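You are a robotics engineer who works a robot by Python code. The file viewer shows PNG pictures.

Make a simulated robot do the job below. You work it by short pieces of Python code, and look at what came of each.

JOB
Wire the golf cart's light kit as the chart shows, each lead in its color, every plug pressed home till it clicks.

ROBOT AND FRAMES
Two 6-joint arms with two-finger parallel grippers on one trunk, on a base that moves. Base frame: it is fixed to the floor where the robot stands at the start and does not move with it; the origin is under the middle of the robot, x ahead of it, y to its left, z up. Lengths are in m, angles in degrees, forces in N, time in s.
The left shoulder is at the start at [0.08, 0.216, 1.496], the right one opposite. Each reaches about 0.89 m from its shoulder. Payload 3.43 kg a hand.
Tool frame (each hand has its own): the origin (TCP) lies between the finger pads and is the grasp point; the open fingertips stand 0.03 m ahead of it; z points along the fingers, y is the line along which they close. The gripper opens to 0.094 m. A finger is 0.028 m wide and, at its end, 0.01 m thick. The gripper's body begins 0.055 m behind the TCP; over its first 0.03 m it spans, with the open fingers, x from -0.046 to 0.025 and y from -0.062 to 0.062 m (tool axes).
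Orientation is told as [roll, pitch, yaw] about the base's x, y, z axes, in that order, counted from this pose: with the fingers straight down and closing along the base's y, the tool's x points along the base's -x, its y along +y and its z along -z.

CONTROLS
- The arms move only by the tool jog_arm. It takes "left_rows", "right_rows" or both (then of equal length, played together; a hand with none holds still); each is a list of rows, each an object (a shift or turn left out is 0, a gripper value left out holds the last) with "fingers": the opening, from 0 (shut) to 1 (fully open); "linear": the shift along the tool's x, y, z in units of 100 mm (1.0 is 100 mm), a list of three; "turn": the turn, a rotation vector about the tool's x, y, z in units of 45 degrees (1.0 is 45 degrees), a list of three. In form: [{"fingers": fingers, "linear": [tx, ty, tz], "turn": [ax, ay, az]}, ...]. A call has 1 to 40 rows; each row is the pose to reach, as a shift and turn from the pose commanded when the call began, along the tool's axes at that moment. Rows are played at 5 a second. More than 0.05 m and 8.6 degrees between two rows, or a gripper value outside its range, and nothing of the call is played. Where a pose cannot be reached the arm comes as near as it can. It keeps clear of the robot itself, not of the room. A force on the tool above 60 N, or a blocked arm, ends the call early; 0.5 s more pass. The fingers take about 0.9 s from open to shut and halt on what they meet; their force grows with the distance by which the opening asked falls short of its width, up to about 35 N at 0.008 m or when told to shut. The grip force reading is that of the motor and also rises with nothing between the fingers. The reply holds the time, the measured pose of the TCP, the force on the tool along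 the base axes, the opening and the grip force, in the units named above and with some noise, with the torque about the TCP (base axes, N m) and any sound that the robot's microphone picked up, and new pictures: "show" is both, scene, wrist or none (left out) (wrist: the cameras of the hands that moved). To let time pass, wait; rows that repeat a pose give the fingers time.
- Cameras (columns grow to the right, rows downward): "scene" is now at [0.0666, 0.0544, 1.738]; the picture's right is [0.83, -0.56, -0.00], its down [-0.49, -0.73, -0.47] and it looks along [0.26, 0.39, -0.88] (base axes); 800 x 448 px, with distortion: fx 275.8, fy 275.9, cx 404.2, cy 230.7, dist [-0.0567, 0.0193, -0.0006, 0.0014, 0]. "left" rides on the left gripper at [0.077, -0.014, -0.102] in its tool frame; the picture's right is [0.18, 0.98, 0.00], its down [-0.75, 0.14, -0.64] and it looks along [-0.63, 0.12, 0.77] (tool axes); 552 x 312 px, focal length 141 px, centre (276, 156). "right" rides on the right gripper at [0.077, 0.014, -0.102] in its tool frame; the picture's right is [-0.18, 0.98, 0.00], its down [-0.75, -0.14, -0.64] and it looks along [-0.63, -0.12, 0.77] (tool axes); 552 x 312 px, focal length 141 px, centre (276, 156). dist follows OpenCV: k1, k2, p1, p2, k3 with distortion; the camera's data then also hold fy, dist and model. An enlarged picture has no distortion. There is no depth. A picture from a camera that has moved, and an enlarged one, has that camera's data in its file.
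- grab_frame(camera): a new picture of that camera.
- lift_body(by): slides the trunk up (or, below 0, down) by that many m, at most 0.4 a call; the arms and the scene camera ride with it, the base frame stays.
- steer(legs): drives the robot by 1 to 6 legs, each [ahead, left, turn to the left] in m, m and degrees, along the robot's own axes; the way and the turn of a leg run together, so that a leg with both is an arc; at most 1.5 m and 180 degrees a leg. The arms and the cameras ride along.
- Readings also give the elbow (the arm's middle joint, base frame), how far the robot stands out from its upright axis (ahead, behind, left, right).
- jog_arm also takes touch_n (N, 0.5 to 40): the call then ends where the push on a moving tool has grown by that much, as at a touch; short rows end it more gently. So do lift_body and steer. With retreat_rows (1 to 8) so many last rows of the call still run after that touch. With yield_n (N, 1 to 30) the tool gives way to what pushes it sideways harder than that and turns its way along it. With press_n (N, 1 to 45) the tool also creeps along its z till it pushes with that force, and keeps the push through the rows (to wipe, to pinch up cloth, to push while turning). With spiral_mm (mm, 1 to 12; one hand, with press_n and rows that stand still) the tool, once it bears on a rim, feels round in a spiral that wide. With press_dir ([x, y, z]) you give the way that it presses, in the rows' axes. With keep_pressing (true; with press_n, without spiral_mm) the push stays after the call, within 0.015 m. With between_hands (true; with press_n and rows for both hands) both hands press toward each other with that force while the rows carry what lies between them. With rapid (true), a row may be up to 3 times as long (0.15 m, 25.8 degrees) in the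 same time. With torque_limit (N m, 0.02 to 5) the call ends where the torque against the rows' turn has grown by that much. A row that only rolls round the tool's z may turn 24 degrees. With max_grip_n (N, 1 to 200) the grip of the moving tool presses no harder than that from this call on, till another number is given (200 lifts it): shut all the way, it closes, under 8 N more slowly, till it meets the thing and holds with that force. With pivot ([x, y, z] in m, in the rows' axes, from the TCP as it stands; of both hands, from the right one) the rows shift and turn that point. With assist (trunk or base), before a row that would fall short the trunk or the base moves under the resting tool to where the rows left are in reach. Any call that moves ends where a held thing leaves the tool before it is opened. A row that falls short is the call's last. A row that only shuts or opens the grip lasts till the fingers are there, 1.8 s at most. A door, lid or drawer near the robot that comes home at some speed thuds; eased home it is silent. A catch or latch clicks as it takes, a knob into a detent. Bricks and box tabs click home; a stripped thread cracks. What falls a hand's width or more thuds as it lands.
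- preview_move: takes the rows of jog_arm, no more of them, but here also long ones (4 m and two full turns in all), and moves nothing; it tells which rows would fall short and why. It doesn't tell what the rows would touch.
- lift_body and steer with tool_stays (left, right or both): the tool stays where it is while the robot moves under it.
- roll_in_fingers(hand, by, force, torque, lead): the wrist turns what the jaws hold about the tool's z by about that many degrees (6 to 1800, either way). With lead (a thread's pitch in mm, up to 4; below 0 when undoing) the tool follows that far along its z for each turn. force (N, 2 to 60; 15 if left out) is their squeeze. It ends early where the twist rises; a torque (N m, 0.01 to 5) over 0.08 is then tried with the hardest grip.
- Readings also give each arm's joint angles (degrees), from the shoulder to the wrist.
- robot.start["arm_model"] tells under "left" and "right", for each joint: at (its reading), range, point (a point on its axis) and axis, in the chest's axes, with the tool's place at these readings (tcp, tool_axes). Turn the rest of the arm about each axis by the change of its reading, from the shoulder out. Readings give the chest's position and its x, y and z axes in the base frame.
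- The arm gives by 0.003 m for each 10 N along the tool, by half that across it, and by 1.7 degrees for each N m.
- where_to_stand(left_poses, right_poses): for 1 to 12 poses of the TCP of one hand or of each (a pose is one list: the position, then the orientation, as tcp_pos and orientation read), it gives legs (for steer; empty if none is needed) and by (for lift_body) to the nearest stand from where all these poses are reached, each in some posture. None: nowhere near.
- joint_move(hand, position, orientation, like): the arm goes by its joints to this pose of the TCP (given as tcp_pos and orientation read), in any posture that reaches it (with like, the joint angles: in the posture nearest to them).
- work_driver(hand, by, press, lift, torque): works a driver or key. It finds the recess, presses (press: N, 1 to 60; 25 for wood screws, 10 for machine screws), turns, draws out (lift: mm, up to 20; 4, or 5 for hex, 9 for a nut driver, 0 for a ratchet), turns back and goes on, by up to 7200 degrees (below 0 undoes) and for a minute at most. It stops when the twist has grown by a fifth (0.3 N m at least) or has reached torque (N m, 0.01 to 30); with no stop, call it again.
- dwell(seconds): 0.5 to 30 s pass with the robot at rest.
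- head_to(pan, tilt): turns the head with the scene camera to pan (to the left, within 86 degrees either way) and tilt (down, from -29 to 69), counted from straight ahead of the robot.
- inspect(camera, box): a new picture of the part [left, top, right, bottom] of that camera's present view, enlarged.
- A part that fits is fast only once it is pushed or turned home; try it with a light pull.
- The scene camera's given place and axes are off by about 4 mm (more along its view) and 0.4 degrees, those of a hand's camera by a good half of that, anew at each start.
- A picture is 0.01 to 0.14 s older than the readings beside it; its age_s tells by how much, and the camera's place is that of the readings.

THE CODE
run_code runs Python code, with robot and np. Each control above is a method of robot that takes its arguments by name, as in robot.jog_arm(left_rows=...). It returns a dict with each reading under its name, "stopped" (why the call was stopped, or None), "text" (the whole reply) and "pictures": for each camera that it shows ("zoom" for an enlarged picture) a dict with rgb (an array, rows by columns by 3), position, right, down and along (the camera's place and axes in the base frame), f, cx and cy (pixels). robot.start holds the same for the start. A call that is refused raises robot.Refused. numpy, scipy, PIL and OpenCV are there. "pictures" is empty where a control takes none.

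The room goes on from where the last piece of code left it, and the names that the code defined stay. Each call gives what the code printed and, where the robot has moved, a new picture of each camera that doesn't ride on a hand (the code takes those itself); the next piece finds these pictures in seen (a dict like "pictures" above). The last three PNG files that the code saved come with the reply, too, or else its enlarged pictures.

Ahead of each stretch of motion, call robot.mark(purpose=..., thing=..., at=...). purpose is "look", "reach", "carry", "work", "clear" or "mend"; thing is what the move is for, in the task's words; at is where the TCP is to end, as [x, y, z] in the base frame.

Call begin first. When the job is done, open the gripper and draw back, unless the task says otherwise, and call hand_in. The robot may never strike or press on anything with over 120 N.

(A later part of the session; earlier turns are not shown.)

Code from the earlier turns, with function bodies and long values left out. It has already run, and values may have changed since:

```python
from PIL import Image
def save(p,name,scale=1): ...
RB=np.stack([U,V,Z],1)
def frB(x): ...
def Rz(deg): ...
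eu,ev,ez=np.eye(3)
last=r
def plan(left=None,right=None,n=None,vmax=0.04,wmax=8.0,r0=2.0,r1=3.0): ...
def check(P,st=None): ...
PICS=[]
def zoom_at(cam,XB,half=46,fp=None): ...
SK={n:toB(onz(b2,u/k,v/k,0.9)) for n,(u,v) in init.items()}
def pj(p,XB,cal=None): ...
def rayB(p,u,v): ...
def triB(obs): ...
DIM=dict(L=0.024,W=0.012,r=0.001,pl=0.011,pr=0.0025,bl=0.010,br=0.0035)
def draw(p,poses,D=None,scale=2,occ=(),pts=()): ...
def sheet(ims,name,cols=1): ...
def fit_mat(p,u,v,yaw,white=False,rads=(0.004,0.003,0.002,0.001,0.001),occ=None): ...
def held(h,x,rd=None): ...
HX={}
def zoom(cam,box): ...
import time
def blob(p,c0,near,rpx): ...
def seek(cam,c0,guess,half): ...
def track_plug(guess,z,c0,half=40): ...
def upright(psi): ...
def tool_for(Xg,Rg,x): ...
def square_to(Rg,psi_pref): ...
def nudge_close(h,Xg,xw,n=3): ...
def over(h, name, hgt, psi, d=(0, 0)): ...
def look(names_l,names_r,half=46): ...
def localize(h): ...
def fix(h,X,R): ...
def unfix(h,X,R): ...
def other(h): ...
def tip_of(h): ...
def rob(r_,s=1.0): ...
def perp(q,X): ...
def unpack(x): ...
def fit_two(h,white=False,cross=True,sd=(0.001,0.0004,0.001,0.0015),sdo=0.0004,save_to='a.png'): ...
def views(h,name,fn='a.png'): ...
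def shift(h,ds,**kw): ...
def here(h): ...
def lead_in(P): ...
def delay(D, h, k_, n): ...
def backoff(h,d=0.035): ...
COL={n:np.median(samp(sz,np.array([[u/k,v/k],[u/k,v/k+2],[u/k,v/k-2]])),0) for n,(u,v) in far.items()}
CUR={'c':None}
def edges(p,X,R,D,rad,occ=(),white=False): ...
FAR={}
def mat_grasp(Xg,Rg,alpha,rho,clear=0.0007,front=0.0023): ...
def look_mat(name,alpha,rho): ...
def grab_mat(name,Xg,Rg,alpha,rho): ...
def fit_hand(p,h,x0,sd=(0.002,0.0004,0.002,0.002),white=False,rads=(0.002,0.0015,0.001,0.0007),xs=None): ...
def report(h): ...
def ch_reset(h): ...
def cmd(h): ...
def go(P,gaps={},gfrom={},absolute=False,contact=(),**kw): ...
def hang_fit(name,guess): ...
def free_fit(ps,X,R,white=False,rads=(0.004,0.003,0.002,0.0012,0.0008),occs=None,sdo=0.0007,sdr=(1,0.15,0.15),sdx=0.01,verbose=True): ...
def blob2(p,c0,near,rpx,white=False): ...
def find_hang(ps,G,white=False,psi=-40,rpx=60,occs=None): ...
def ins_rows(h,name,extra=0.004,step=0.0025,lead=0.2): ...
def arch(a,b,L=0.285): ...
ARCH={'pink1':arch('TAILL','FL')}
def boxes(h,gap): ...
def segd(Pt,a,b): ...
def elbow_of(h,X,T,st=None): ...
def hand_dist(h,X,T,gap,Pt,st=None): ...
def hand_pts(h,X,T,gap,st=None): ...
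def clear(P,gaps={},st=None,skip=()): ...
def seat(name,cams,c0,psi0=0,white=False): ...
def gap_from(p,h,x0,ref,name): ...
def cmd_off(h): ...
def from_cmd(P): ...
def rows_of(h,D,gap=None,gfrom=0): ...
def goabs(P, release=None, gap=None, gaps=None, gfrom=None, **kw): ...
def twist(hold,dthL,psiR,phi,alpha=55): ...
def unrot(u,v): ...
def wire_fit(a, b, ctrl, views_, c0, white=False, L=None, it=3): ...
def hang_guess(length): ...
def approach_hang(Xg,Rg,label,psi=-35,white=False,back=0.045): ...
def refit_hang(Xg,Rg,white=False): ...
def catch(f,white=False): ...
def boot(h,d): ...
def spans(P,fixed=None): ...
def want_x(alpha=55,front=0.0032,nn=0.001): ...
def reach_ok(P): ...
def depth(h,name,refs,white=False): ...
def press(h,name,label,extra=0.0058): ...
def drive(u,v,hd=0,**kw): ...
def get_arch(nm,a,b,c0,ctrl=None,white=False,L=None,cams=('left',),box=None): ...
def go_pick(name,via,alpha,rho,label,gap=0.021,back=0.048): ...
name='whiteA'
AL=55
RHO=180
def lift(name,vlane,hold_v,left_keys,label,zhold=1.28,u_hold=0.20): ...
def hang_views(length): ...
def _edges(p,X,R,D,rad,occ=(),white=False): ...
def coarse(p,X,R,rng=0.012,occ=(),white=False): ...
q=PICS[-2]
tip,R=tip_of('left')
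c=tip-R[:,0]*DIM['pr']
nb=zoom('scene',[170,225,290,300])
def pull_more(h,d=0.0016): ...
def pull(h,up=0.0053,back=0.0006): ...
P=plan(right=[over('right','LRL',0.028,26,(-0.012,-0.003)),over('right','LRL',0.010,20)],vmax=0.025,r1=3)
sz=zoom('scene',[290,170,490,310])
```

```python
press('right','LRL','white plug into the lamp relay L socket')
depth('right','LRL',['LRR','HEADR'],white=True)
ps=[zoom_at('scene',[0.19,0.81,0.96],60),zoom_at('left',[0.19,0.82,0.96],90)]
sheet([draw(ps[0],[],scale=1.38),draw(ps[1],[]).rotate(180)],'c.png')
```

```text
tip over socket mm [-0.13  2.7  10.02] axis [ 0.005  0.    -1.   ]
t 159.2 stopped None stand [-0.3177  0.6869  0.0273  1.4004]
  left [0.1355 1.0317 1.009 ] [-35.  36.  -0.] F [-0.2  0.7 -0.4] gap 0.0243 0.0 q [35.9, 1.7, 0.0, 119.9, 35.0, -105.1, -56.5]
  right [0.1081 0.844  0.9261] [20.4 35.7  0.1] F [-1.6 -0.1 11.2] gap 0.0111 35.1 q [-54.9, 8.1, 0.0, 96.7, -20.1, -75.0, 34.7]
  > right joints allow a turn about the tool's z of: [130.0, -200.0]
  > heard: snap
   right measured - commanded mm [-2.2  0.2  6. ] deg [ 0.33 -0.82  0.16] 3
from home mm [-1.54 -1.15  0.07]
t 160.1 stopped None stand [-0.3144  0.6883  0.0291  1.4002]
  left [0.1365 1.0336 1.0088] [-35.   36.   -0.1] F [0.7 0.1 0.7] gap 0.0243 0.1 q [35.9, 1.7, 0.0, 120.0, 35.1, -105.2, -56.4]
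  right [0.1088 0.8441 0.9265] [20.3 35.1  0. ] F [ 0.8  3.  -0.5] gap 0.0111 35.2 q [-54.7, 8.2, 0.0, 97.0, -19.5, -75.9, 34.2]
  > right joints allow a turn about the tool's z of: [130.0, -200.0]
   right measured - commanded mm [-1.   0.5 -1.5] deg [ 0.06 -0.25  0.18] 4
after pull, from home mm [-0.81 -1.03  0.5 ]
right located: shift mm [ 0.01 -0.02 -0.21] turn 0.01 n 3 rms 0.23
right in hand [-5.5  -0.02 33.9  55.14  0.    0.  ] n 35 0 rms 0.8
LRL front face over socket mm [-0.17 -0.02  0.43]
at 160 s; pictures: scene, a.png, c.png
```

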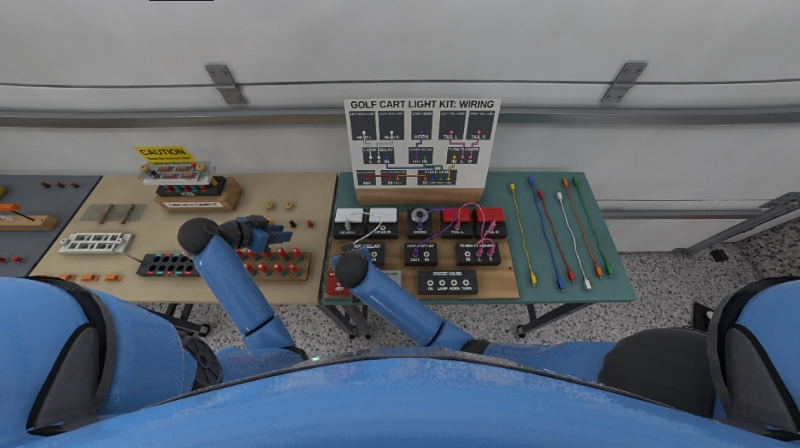

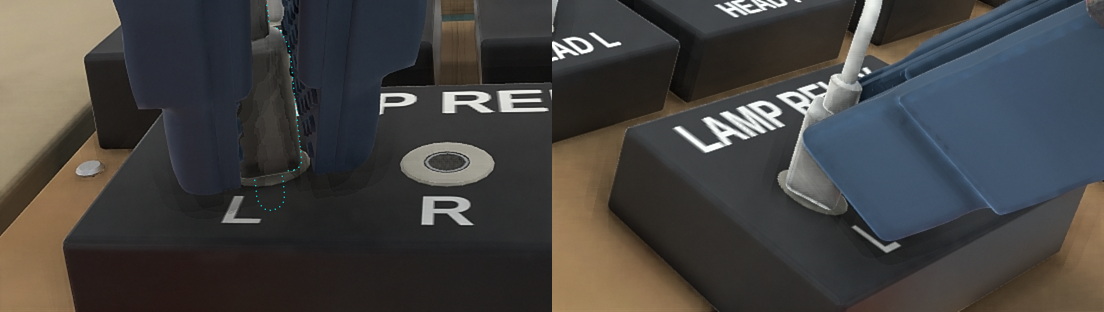

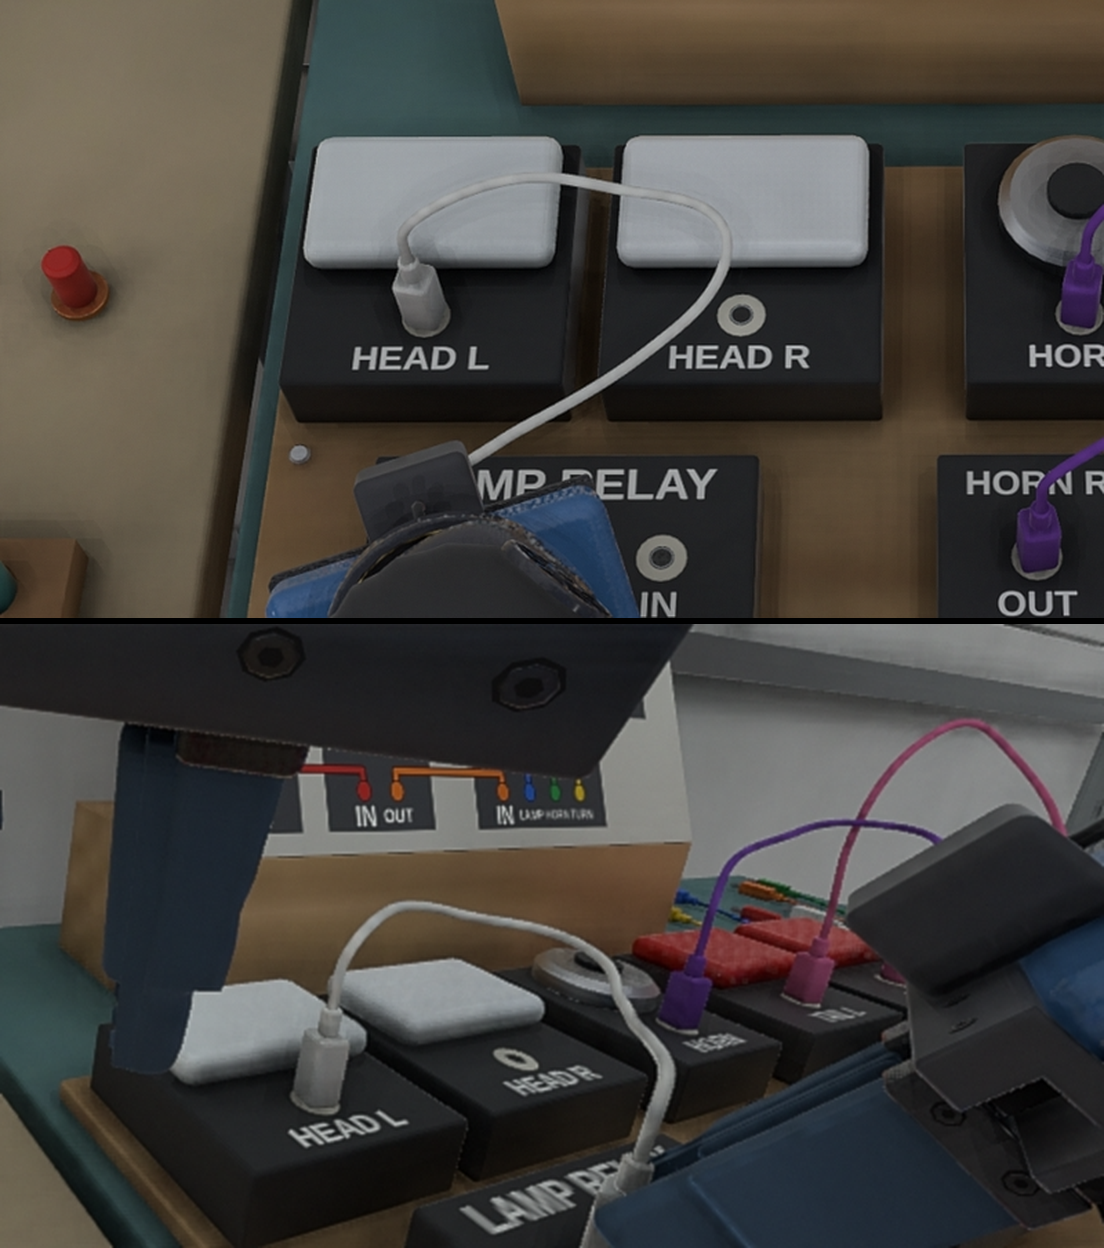

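```python
def pull(h,up=0.0053,back=0.0006):
    n=held(h,HX[h])[1][:,2]*[1,1,0]; d=ez*(up+(0.002 if h=='left' else 0.001))+n*back
    return shift(h,[d*0.55,d,d,d])
k=1.38
print(triB([(ps[0],726/k,250/k),(ps[1],*unrot(590,945-624))]))
ARCH['whiteA']=wire_fit('HEADL','LRL',[(0.228,0.86,0.962),(0.228,0.82,0.965),(0.222,0.775,0.952),(0.195,0.765,0.948),(0.165,0.80,0.955),(0.14,0.84,0.952)],ps,None,white=True,L=0.275)
sheet([draw(p,[],pts=ARCH['whiteA'][::2],scale=552/p['rgb'].shape[1]).rotate(0 if p['cam']=='scene' else 180) for p in ps],'c.png',2); print(np.round(ARCH['whiteA'][3:-3:4],3).tolist())
P=plan(right=[backoff('right',0.045),((0.045,0.74,1.0),(20,38,5))],left=[((0.06,1.0,1.0),(-35,36,0))],vmax=0.035)
check(P); clear(P,{'right':0.021}); assert reach_ok(P)
robot.mark(purpose='clear',thing='white plug in the lamp relay L socket',at=frB(P['right'][-1,:3]).tolist())
goabs(P,release='right',gap=0.021)
name='whiteB'; CUR['c']=COL[name]; AL=55; RHO=180
robot.mark(purpose='reach',thing='second white lead, far plug',at=frB(mat_grasp(*FAR[name],AL,RHO)[0]).tolist())
drive(-0.315,0.535)
def refar(name):
    X,R=FAR[name]; p=zoom_at('scene',X,34); CUR['c']=COL[name]; w=name.startswith('white'); X0=coarse(p,X,R,0.015,white=w); o,d=rayB(p,*pj(p,X0)); X0=o+d*(X[2]-o[2])/d[2]
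    FAR[name]=fit_mat(p,X0[0],X0[1],np.degrees(np.arctan2(R[1,0],R[0,0])),white=w,occ=(),rads=(0.003,0.002,0.0015,0.001)); draw(p,[FAR[name]],scale=0.69).save('b.png')
refar(name)
def go_pick(name,via,alpha,rho,label,gap=0.021,back=0.048,release=True):
    CUR['c']=COL[name]; Xp,ap=mat_grasp(*FAR[name],alpha,rho); print(Xp,ap)
    P=plan(right=([backoff('right',back)] if release else [])+via+[(Xp+[0,0,0.022],ap)],vmax=0.042,wmax=8.3)
    check(P); clear(P,{'right':gap}); assert reach_ok(P)
    robot.mark(purpose='reach',thing=label,at=frB(Xp).tolist())
    goabs(P,release='right' if release else None,gap=gap); return look_mat(name,alpha,rho)
Xg,Rg=go_pick(name,[((0.05,0.45,1.005),(14,41,25)),((0.10,0.31,1.02),(8,45,65)),((0.30,0.16,0.985),(0,AL,163))],AL,RHO,'second white lead, far plug',release=False)
```

```text
(array([0.2115, 0.7607, 0.9478]), array([0.0025, 0.0025]))
[[0.224, 0.872, 0.924], [0.228, 0.861, 0.949], [0.232, 0.837, 0.959], [0.236, 0.808, 0.955], [0.233, 0.782, 0.948], [0.211, 0.765, 0.947], [0.187, 0.773, 0.946], [0.172, 0.797, 0.944], [0.154, 0.817, 0.945], [0.137, 0.842, 0.939]]
left 7 rows; margin 8.9 max step 2.9 end [  40.  -12.    0.  132.   36. -106.  -60.]
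right 7 rows; margin 18.6 max step 7.6 end [-54.  -9.   0. 128. -20. -87.  34.]
   right to whiteA 3 mm tips row 0 | end 107 tips
   hands apart 110 mm body row 1
right hand would fall short: row 3 (row 3: the arm would meet the robot's body; short by 0.019 m and 0.0 degrees; another posture of the arm reaches the last pose; with assist the robot looks for a place from which the rows are in reach)
Traceback (most recent call last):
  File "code87", line 10, in <module>
    check(P); clear(P,{'right':0.021}); assert reach_ok(P)
                                               ~~~~~~~~^^^
AssertionError
at 160 s; pictures: scene, c.png
```

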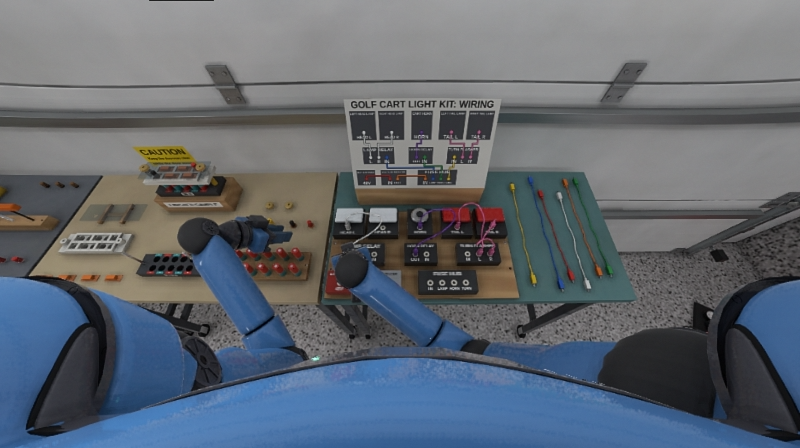

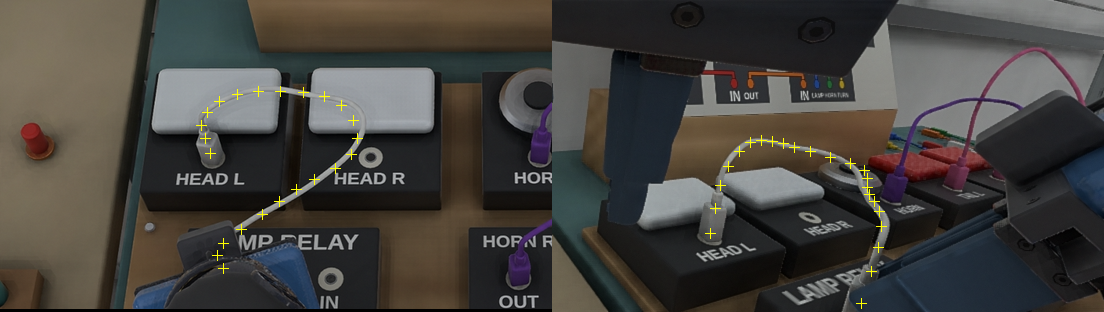

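```python
def backswing(h,d=0.026,dpsi=9,up=0.014):
    X=here(h); n=Rz(X[3]+dpsi*0.8)@(-eu); return (X[:3]+n*d+ez*up,X[3:]+[dpsi,0,0])
P=plan(right=[backswing('right'),((0.05,0.74,1.0),(28,38,5))],left=[((0.06,1.0,1.0),(-35,36,0))],vmax=0.03)
check(P); clear(P,{'right':0.021}); assert reach_ok(P)
robot.mark(purpose='clear',thing='white plug in the lamp relay L socket',at=frB(P['right'][-1,:3]).tolist())
goabs(P,release='right',gap=0.021)
name='whiteB'; CUR['c']=COL[name]; AL=55; RHO=180
robot.mark(purpose='reach',thing='second white lead, far plug',at=frB(mat_grasp(*FAR[name],AL,RHO)[0]).tolist())
drive(-0.315,0.535)
def refar(name):
    X,R=FAR[name]; p=zoom_at('scene',X,34); CUR['c']=COL[name]; w=name.startswith('white'); X0=coarse(p,X,R,0.015,white=w); o,d=rayB(p,*pj(p,X0)); X0=o+d*(X[2]-o[2])/d[2]
    FAR[name]=fit_mat(p,X0[0],X0[1],np.degrees(np.arctan2(R[1,0],R[0,0])),white=w,occ=(),rads=(0.003,0.002,0.0015,0.001)); draw(p,[FAR[name]],scale=0.69).save('b.png')
refar(name)
def go_pick(name,via,alpha,rho,label,gap=0.021,back=None,release=True):
    CUR['c']=COL[name]; Xp,ap=mat_grasp(*FAR[name],alpha,rho); print(Xp,ap)
    P=plan(right=([back or backoff('right',0.048)] if release else [])+via+[(Xp+[0,0,0.022],ap)],vmax=0.042,wmax=8.3)
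    check(P); clear(P,{'right':gap}); assert reach_ok(P)
    robot.mark(purpose='reach',thing=label,at=frB(Xp).tolist())
    goabs(P,release='right' if release else None,gap=gap); return look_mat(name,alpha,rho)
Xg,Rg=go_pick(name,[((0.05,0.45,1.005),(18,41,25)),((0.10,0.31,1.02),(10,45,65)),((0.30,0.16,0.985),(0,AL,163))],AL,RHO,'second white lead, far plug',release=False)
```

```text
left 8 rows; margin 8.9 max step 2.4 end [  40.  -12.    0.  132.   36. -106.  -60.]
right 8 rows; margin 17.8 max step 6.4 end [-50. -10.   0. 129. -14. -84.  24.]
   right to whiteA 2 mm tips row 0 | end 105 tips
   hands apart 121 mm fingers row 0
every row is in reach
t 162.8 stopped None stand [-0.3145  0.6878  0.0218  1.4003]
  left [0.06   1.004  0.9998] [-34.9  36.    0.1] F [ 0.6 -0.   0.4] gap 0.0243 0.1 q [40.7, -11.1, 0.0, 131.4, 36.3, -106.4, -60.7]
  right [0.0509 0.741  0.9997] [28.  38.   4.8] F [-0.4  0.3  0.2] gap 0.0213 0.1 q [-50.1, -9.3, 0.0, 128.9, -13.5, -83.9, 24.0]
  > left joints allow a turn about the tool's z of: [110.0, -230.0]
  > right joints allow a turn about the tool's z of: [140.0, -190.0]
   left measured - commanded mm [-0.   2.  -0.1] deg [0.03 0.   0.03] 2
   right measured - commanded mm [ 0.6  0.6 -0.3] deg [-0.07 -0.02  0.11] 5
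t 164.8 stopped None stand [-0.3148  0.5366  0.011   1.4   ]
  left [0.0593 0.8538 1.0008] [-34.9  35.9   0. ] F [ 0.2 -0.5 -0.4] gap 0.0243 0.1 q [40.8, -11.0, 0.0, 131.4, 36.4, -106.5, -60.7]
  right [0.0501 0.5898 0.9999] [28.  37.9  4.9] F [ 0.4  0.3 -0.3] gap 0.0213 0.0 q [-50.1, -9.3, 0.0, 128.9, -13.5, -83.9, 24.0]
plug [ 0.3755  0.1368 -0.8344] n 87 rms 0.33
[0.3533 0.1372 0.8794] [ -0.8344  55.     180.    ]
right 27 rows; margin 4.1 max step 9.2 end [ 23.  17.   0.  71.  30. -39. 143.]
   hands apart 189 mm forearm row 0
every row is in reach
t 170.6 stopped None stand [-0.3149  0.5389  0.0218  1.4014]
  left [0.0591 0.8545 1.0001] [-35.   35.9  -0. ] F [0.3 0.9 0.5] gap 0.0243 0.0 q [40.8, -11.0, 0.0, 131.4, 36.4, -106.5, -60.7]
  right [0.3556 0.1376 0.9034] [ -0.9  54.9 179.9] F [ 1.1 -0.1 -0.7] gap 0.0213 0.0 q [23.4, 17.5, 0.0, 71.1, 29.4, -39.7, 143.1]
  > right joints allow a turn about the tool's z of: [30.0, -310.0]
   right measured - commanded mm [1.2 0.2 1. ] deg [-0.04  0.05  0.01] 2
plug [ 0.3765  0.137  -0.7792] n 90 rms 1.07
at 171 s; pictures: scene, b.png, a.png
```

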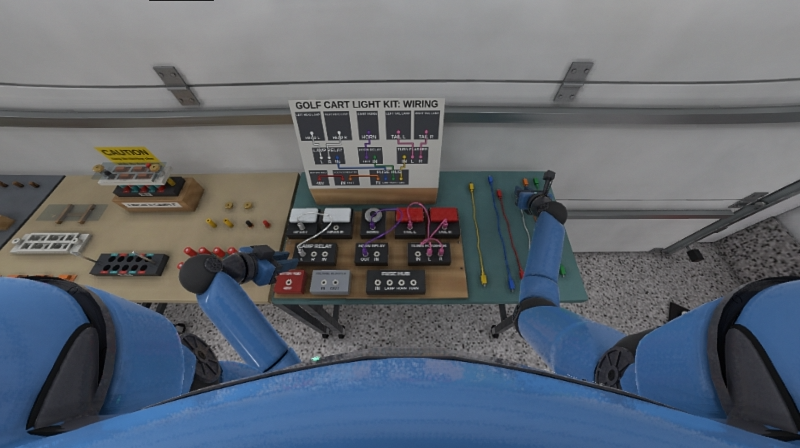

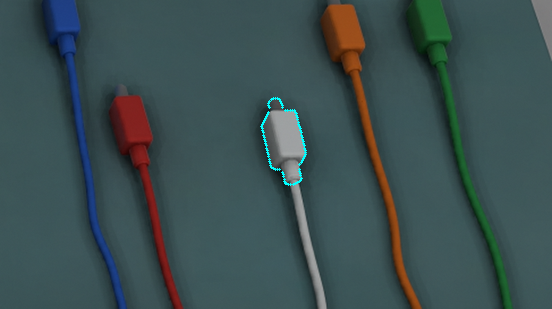

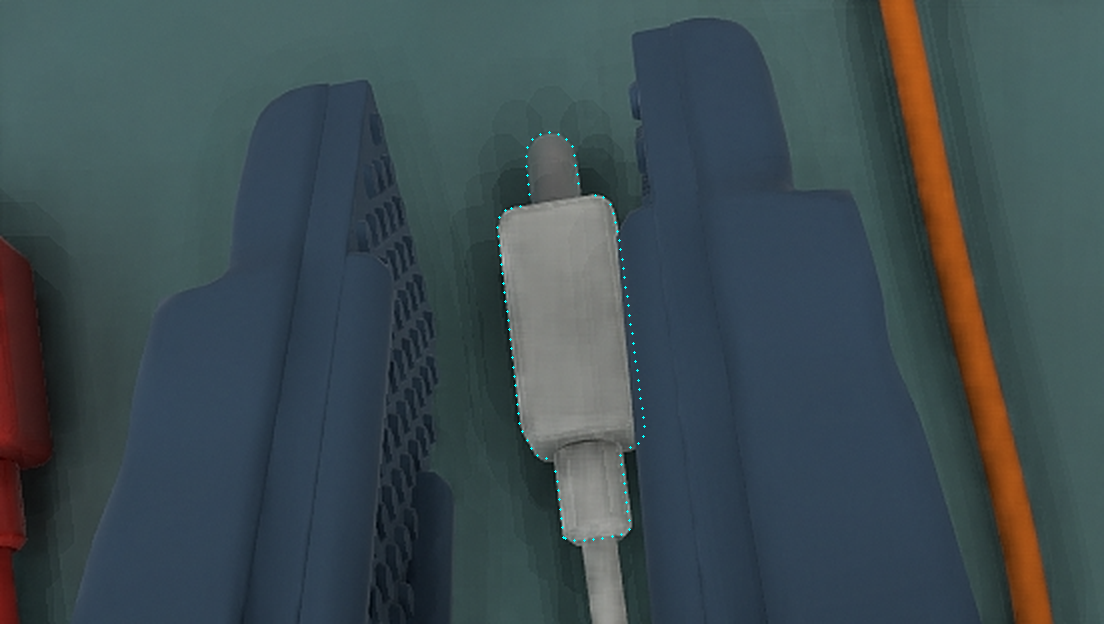

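```python
assert grab_mat(name,Xg,Rg,AL,RHO) and 0.0105<last['right_finger_gap']<0.0122
Image.open('a.png').save('b.png')
lift(name,0.138,0.28,[((0.05,0.70,0.995),(-35,36,0)),((0.05,0.50,0.99),(-38,36,0)),((0.065,0.42,0.995),(-40,35,0)),((0.135,0.345,0.995),(-44,35,0))],'second white lead',zhold=1.272)
G,ps=hang_views(0.335)
```

```text
t 172.1 stopped None stand [-0.3148  0.5387  0.0218  1.4014]
  left [0.0592 0.8544 1.0001] [-35.   35.9  -0. ] F [-0.1 -0.3 -0.5] gap 0.0243 0.1 q [40.8, -11.0, 0.0, 131.4, 36.4, -106.5, -60.7]
  right [0.3526 0.1385 0.8787] [ -0.9  55.4 179.8] F [ 0.   1.  -0.2] gap 0.0213 0.1 q [23.5, 17.6, 0.0, 66.2, 33.2, -35.2, 138.5]
  > right joints allow a turn about the tool's z of: [30.0, -310.0]
   right measured - commanded mm [-0.4  1.  -0.1] deg [-0.12 -0.23 -0.  ] 3
off mm [-1.7  1.2 -0.7]
t 172.9 stopped None stand [-0.315   0.5388  0.0218  1.4014]
  left [0.059  0.8545 1.0001] [-35.   35.9  -0. ] F [-0.4 -0.2  0.4] gap 0.0243 0.1 q [40.8, -11.0, 0.0, 131.4, 36.4, -106.5, -60.7]
  right [0.3526 0.1384 0.8786] [ -1.   55.4 179.8] F [-0.4 -0.3  0.9] gap 0.0114 35.3 q [23.5, 17.7, 0.0, 66.1, 33.2, -35.2, 138.4]
  > right joints allow a turn about the tool's z of: [30.0, -310.0]
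   right measured - commanded mm [-0.3  0.7 -0.3] deg [-0.12 -0.17 -0.04] 4
in hand [-5.22 -0.05 32.18 55.3 ] from [-4.91  0.   32.45 55.39] n 57 rms 0.75
right plug front clear of fingertips mm 3.55 tip edge middle at n 5.53
left 24 rows; margin 7.0 max step 8.1 end [-49.  15.   0. 100.  -3. -80.   5.]
right 24 rows; margin 2.3 max step 9.0 end [  31.   31.    0.  109.   92. -113.   58.]
   left to pink2 22 mm fingers row 14 | end 54 body
   hands apart 126 mm body row 23
every row is in reach
t 178.1 stopped None stand [-0.3148  0.5386  0.0218  1.4014]
  left [0.1337 0.3467 0.9934] [-44.1  34.8  -0.2] F [ 0.5  0.7 -0.1] gap 0.0442 0.0 q [-48.8, 15.1, 0.0, 100.1, -2.7, -80.6, 4.6]
  right [0.2004 0.2794 1.2701] [ 74.9  74.4 100.3] F [-0.4 -0.1 -0.1] gap 0.0114 34.8 q [31.3, 30.6, 0.0, 109.1, 91.8, -112.3, 58.0]
  > left joints allow a turn about the tool's z of: [170.0, -160.0]
  > right joints allow a turn about the tool's z of: [110.0, -230.0]
   left measured - commanded mm [-0.9  0.8 -0.5] deg [0.04 0.14 0.05] 2
   right measured - commanded mm [ 0.1 -0.1 -1.6] deg [ 0.34  0.17 -0.12] 5
guess [0.2348 0.2462 0.9722]
at 181 s; pictures: scene, b.png, a.png
```

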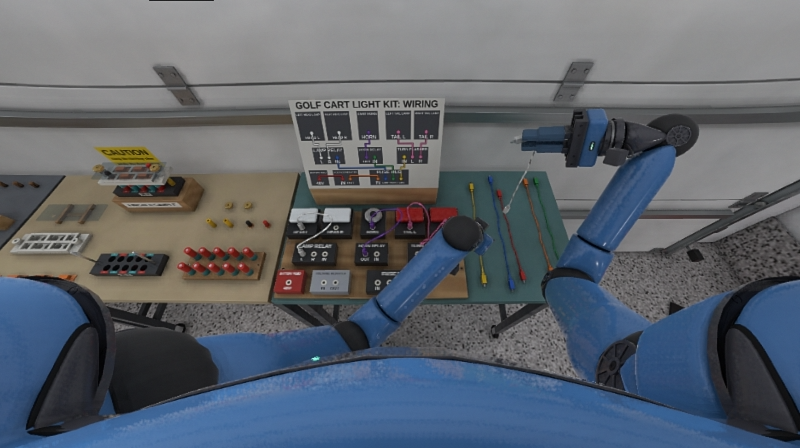

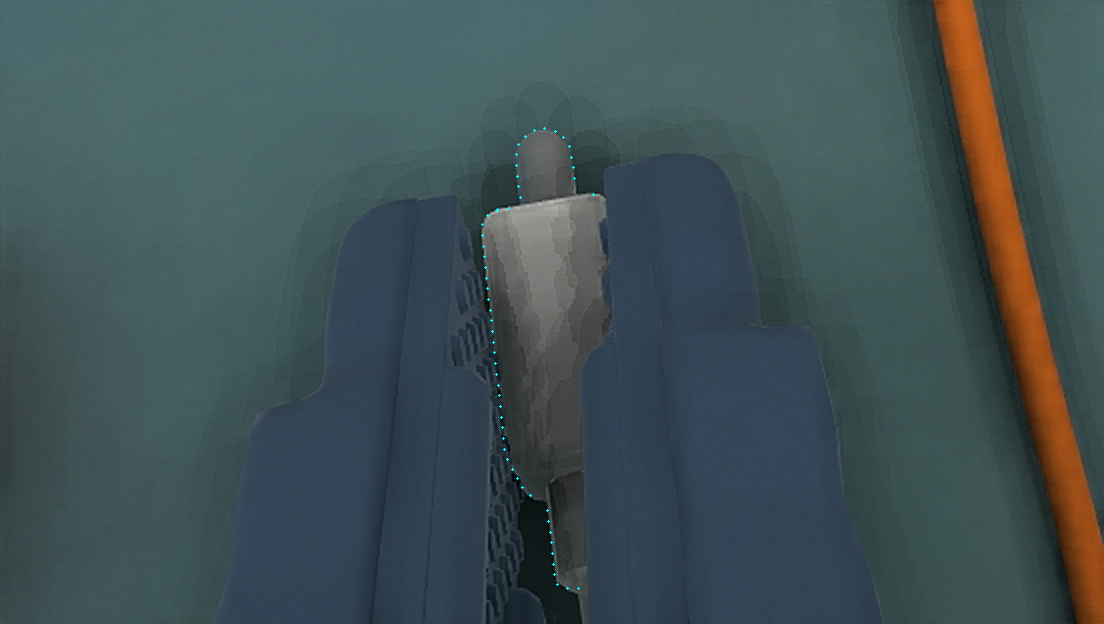

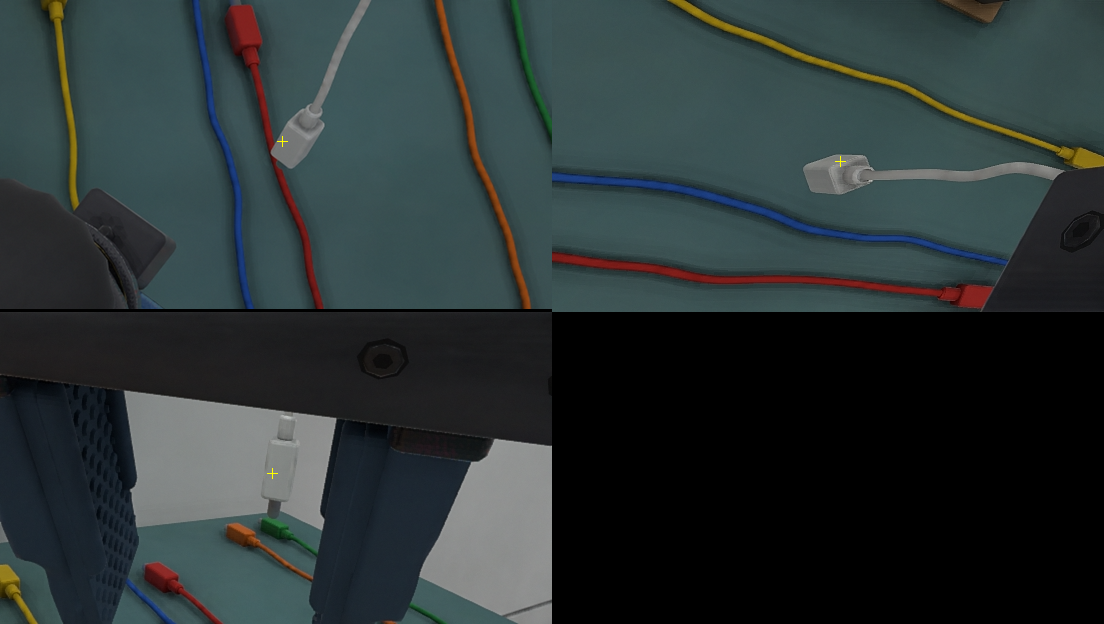

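```python
import inspect as _ins
print(name)
Xg,Rg=find_hang(ps[:2],G,white=True,rpx=70)
print(Xg,Rg)
```

```text
whiteB
blob [0.2343 0.2405 0.9694] [0.6 0.6]
plug [0.2347 0.2407 0.9748] axis [ 0.02 -0.   -1.  ] face -46.7 n [74, 65] rms 0.28 off [0.8 0.8]
plug [0.2347 0.2407 0.9748] axis [ 0.02 -0.   -1.  ] face -46.7 n [74, 65] rms 0.28 off [0.8 0.8]
plug [0.2345 0.2411 0.9755] axis [ 0.056  0.012 -0.998] face -29.2 n [67, 51] rms 0.96 off [0.3 0.2]
[0.2347 0.2407 0.9748] [[ 0.02   -0.7279 -0.6854]
 [-0.0003 -0.6856  0.728 ]
 [-0.9998 -0.0144 -0.0139]]
at 181 s; pictures: b.png
```

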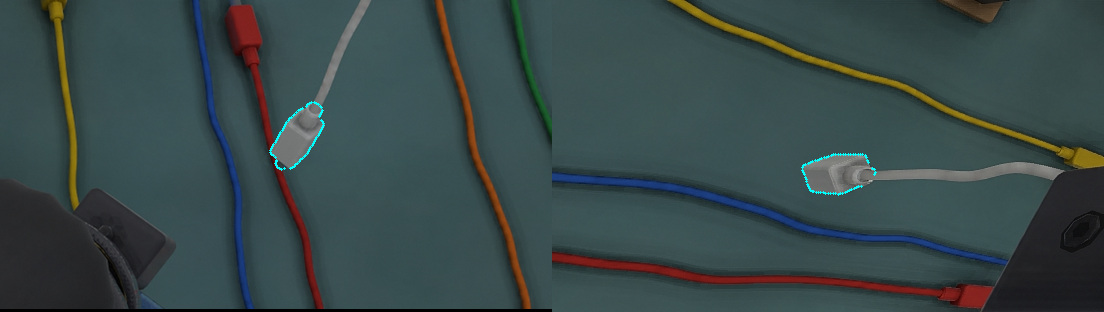

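```python
f=approach_hang(Xg,Rg,'second white lead, hanging plug',psi=-40,white=True)
```

```text
[0.2218 0.254  0.9977] [-45.5709  35.8067   1.4107]
left 7 rows; margin 35.0 max step 7.0 end [-48.  35.   0.  68.  -2. -67.   1.]
   hands apart 61 mm forearm row 6
t 182.6 stopped None stand [-0.3149  0.5386  0.0218  1.4014]
  left [0.22   0.2537 0.9983] [-45.   35.9   1.9] F [-0.  -0.3  0.4] gap 0.0442 0.0 q [-48.2, 35.4, 0.0, 68.1, -1.8, -67.7, 1.2]
  right [0.2003 0.2793 1.2701] [ 74.9  74.4 100.3] F [-0.3  0.1  0.2] gap 0.0114 35.4 q [31.3, 30.6, 0.0, 109.0, 91.8, -112.3, 58.0]
  > left joints allow a turn about the tool's z of: [170.0, -170.0]
   left measured - commanded mm [-1.3 -0.2  0.5] deg [ 0.12 -0.17  0.07] 3
plug [0.2369 0.2449 0.973 ] axis [ 0.038  0.006 -0.999] face -46.6 n [98] rms 0.57 off []
plug in tool mm [ 0.2  5.8 31.2] slant 55.4
at 183 s; pictures: scene, a.png
```

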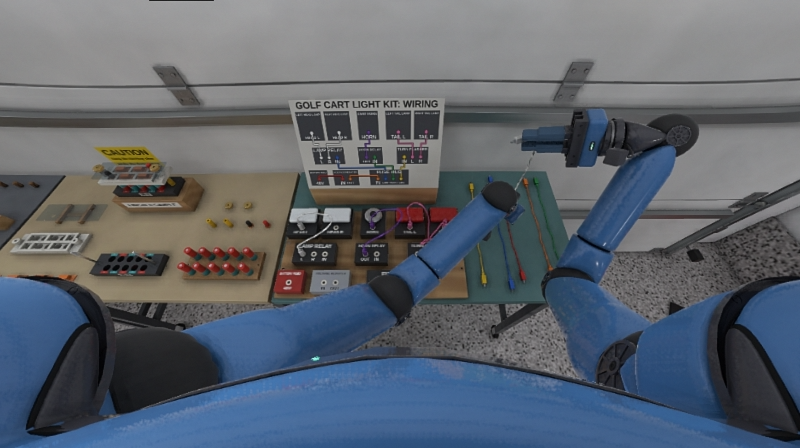

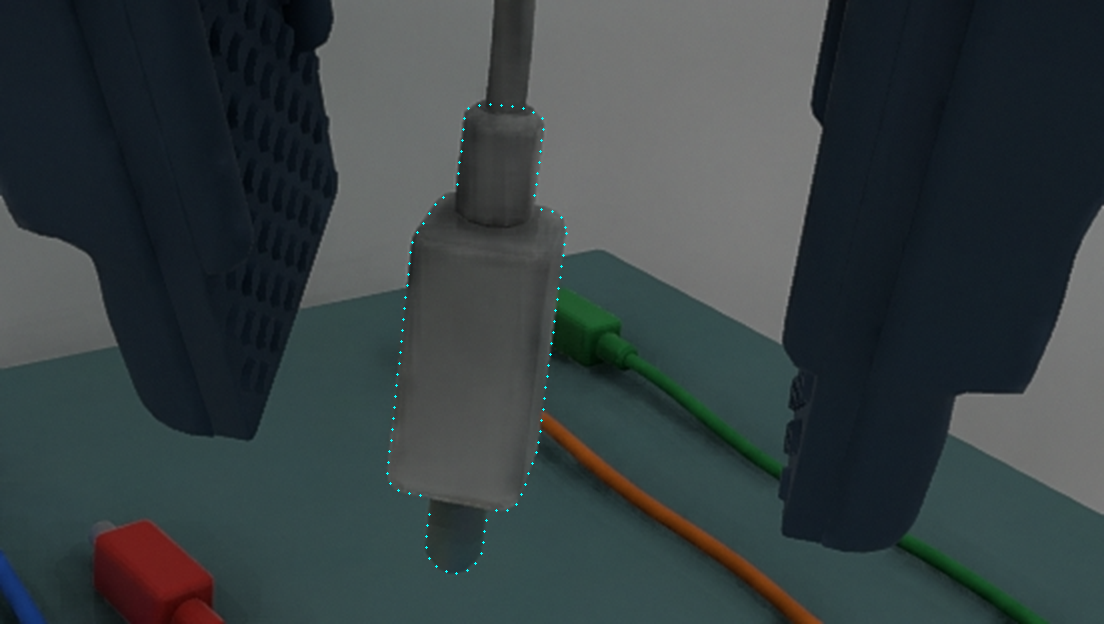

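```python
f2=refit_hang(f[0],f[1],True)
time.sleep(0.4)
f3=refit_hang(f2[0],f2[1],True)
print(want_x())
```

```text
plug [0.2369 0.245  0.9731] axis [ 0.04   0.005 -0.999] face -46.5 n [98] rms 0.56 off []
plug in tool mm [ 0.3  5.7 31.1] slant 55.5
plug [0.2368 0.245  0.9731] axis [ 0.04   0.005 -0.999] face -46.5 n [98] rms 0.56 off []
plug in tool mm [ 0.3  5.7 31.1] slant 55.5
[-0.0017  0.      0.0294  0.055 ]
at 183 s; pictures: a.png
```

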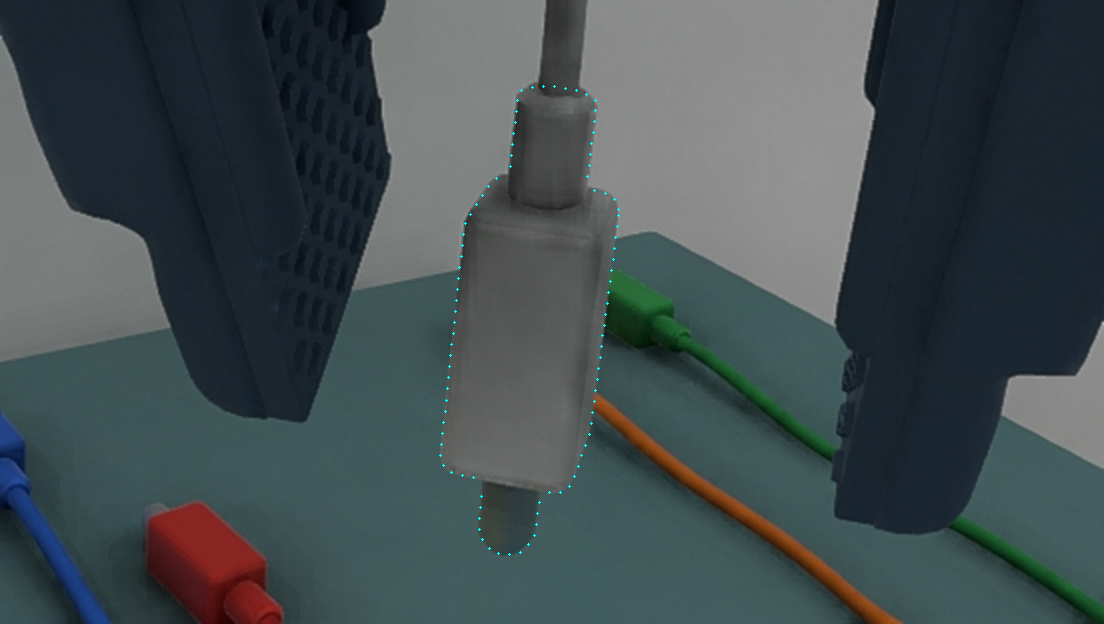

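```python
print(catch(f3,white=True))
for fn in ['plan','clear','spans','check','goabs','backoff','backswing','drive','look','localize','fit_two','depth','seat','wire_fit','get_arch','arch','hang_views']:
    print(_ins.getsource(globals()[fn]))
print({k:np.round(v,4) for k,v in SK.items()})
print({k:np.round(v[::max(1,len(v)//10)],3) for k,v in ARCH.items()})
```

```text
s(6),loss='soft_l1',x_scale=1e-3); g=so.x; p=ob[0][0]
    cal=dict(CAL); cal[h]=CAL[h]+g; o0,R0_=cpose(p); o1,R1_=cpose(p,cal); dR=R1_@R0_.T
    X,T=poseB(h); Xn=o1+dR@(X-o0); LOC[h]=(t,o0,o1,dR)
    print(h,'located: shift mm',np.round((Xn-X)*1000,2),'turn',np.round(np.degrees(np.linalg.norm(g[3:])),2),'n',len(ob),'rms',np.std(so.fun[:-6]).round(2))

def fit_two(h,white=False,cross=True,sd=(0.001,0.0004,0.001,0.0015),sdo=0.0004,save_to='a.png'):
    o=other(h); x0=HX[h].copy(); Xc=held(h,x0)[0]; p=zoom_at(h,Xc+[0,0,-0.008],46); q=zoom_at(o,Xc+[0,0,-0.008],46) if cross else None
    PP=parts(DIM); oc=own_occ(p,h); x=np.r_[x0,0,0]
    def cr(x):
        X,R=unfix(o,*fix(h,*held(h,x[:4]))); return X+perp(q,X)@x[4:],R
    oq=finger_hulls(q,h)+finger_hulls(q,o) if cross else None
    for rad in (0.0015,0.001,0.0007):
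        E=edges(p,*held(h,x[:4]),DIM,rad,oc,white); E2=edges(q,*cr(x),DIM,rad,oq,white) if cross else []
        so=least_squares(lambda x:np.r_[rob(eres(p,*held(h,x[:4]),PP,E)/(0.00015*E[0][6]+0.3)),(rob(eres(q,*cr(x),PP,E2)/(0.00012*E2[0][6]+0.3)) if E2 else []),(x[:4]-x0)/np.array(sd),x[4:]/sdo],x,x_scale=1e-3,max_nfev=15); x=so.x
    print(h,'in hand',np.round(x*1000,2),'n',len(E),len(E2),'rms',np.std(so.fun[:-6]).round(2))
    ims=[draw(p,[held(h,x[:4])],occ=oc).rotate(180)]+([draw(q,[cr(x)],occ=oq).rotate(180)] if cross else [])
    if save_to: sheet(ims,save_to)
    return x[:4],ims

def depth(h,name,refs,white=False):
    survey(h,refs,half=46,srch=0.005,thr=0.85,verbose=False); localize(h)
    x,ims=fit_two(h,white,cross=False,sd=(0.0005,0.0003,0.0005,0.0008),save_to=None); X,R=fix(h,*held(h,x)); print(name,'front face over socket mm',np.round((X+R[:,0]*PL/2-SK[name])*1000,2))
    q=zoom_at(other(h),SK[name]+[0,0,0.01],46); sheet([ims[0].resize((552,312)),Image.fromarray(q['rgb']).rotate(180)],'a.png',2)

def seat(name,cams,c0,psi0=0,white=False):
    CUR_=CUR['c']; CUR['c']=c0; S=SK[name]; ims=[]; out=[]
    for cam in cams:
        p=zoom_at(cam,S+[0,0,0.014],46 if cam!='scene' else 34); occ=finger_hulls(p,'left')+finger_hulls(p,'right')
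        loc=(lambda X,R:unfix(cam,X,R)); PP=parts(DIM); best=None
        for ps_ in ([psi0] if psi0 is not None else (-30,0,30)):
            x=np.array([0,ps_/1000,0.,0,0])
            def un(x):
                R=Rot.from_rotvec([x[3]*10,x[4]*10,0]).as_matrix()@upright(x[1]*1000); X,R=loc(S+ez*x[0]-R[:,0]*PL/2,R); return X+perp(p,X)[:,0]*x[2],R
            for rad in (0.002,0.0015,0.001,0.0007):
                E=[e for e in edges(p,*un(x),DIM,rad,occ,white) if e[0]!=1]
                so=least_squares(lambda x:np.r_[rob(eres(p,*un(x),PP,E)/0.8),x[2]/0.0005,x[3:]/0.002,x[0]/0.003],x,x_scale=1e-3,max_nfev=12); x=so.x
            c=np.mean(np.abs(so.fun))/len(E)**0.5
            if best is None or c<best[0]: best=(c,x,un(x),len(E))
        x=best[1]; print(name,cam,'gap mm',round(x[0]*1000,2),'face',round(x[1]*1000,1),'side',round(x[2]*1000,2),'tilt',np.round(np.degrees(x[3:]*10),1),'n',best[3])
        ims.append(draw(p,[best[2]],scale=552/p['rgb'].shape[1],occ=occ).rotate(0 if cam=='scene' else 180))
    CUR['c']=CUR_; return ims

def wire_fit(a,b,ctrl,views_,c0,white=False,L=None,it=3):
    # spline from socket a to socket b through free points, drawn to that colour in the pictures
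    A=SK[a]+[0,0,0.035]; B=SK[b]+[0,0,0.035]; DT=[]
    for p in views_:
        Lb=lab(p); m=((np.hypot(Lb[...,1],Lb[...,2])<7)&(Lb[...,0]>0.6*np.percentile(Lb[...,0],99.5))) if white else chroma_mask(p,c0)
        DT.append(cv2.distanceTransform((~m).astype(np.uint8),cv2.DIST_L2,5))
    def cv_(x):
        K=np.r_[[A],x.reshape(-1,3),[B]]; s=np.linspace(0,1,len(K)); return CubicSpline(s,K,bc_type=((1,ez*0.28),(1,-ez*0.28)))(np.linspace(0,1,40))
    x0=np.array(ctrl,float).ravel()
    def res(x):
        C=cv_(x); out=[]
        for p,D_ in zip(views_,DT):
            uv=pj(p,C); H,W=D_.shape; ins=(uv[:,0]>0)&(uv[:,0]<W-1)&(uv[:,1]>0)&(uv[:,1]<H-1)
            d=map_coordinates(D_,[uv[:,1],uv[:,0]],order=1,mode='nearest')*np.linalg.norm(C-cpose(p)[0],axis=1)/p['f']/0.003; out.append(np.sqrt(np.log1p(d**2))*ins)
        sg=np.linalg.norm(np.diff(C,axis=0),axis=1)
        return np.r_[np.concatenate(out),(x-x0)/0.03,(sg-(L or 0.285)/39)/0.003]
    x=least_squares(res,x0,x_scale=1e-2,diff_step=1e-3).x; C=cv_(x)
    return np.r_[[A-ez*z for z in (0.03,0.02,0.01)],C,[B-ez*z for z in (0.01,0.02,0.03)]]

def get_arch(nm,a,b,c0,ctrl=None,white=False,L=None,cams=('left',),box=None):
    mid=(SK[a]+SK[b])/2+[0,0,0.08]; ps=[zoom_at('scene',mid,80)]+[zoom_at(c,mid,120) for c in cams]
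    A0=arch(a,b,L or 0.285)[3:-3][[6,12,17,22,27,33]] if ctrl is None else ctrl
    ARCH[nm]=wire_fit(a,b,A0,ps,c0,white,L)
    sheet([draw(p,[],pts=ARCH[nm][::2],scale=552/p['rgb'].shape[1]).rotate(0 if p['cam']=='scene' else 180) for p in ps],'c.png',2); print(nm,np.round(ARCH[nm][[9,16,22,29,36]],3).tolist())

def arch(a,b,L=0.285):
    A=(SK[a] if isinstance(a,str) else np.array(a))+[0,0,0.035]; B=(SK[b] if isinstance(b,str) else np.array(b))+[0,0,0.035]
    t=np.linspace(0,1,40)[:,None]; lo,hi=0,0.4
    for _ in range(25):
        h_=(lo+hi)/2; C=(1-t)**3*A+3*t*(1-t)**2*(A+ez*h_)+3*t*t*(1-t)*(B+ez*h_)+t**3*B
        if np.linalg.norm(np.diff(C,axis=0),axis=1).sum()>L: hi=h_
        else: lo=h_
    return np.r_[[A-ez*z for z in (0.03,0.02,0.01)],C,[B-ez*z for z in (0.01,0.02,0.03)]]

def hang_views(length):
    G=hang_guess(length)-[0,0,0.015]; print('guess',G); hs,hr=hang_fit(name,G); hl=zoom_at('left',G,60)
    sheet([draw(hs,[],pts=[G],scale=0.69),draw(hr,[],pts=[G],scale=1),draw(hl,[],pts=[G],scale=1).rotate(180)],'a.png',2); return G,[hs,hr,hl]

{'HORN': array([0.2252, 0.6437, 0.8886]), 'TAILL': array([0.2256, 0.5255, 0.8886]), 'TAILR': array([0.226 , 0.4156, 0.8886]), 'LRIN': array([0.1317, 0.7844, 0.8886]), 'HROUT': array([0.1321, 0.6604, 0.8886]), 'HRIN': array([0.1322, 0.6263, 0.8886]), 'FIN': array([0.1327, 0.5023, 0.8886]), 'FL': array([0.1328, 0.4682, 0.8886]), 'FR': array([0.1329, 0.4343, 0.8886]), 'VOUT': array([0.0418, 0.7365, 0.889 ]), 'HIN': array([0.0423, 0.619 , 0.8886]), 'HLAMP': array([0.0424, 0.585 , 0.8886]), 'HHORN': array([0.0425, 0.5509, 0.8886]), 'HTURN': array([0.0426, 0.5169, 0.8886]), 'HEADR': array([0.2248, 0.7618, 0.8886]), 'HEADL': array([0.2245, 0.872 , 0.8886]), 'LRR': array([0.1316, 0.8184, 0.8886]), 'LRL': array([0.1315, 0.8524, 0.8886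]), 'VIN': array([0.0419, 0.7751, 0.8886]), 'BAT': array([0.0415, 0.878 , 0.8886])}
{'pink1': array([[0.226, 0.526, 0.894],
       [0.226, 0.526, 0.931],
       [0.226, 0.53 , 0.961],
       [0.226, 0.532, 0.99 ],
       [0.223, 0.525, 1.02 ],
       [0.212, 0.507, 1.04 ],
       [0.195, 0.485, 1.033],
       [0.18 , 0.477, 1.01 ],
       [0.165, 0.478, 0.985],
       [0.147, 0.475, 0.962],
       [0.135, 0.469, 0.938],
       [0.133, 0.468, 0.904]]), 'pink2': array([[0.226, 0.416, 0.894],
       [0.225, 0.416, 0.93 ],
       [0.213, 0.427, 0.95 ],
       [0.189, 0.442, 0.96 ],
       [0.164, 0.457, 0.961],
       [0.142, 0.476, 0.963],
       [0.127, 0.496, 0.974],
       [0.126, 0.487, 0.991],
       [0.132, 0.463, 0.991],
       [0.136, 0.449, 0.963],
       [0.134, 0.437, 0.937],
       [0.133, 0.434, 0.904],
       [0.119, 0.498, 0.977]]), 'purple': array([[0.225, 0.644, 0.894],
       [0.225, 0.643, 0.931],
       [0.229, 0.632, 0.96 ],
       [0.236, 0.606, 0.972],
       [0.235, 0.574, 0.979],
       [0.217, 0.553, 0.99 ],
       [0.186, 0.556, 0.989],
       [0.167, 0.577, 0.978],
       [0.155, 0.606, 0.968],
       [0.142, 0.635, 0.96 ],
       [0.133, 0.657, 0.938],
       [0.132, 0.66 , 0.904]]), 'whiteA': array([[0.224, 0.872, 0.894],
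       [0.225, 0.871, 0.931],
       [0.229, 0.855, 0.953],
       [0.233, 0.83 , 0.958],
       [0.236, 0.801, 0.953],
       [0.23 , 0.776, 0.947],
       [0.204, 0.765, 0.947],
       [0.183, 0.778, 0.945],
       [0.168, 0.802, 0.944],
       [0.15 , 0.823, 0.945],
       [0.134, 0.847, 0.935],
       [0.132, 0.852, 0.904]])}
at 184 s; pictures: scene, b.png
```

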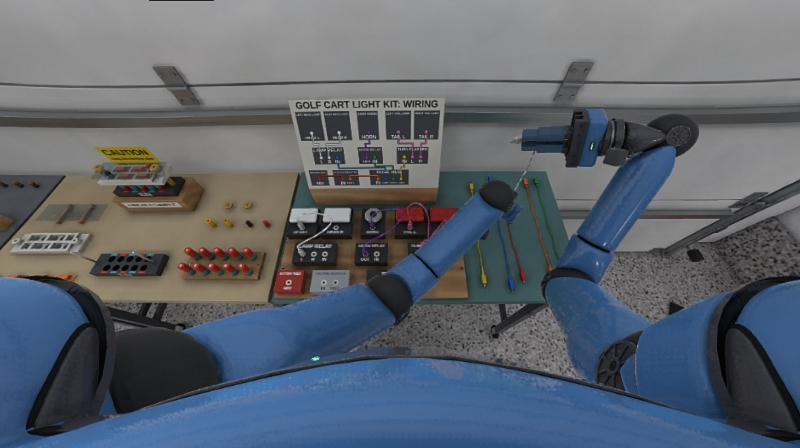

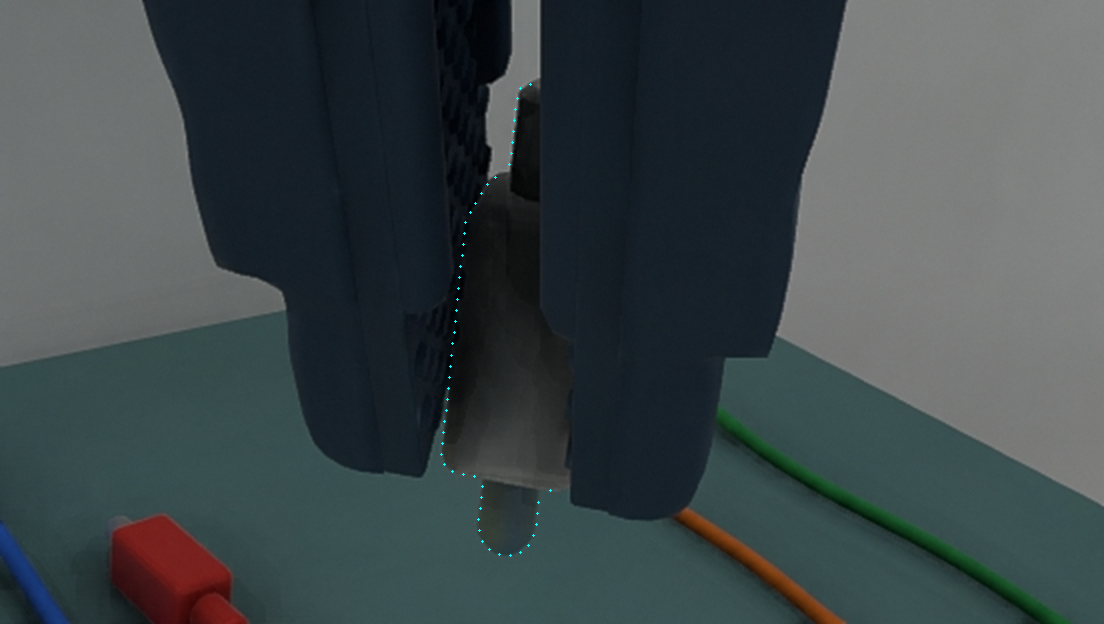

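```python
print(np.round(HX['left']*1000,2),last['left_finger_gap'],here('left'),here('right'))
p=zoom_at('scene',np.array([0.17,0.80,0.92]),70)
draw(p,[],pts=ARCH['whiteA'][::2],scale=1000/p['rgb'].shape[1]).save('a.png')
p=zoom_at('scene',np.array([0.36,0.68,0.99]),90)
Image.fromarray(p['rgb']).save('b.png')
```

```text
[-2.46  0.03 29.74 54.97] 0.0114 [  0.224    0.2583   0.9956 -45.2815  35.8371   1.8033] [  0.2005   0.2793   1.2701  74.9455  74.359  100.3789]
at 184 s; pictures: a.png, b.png
```

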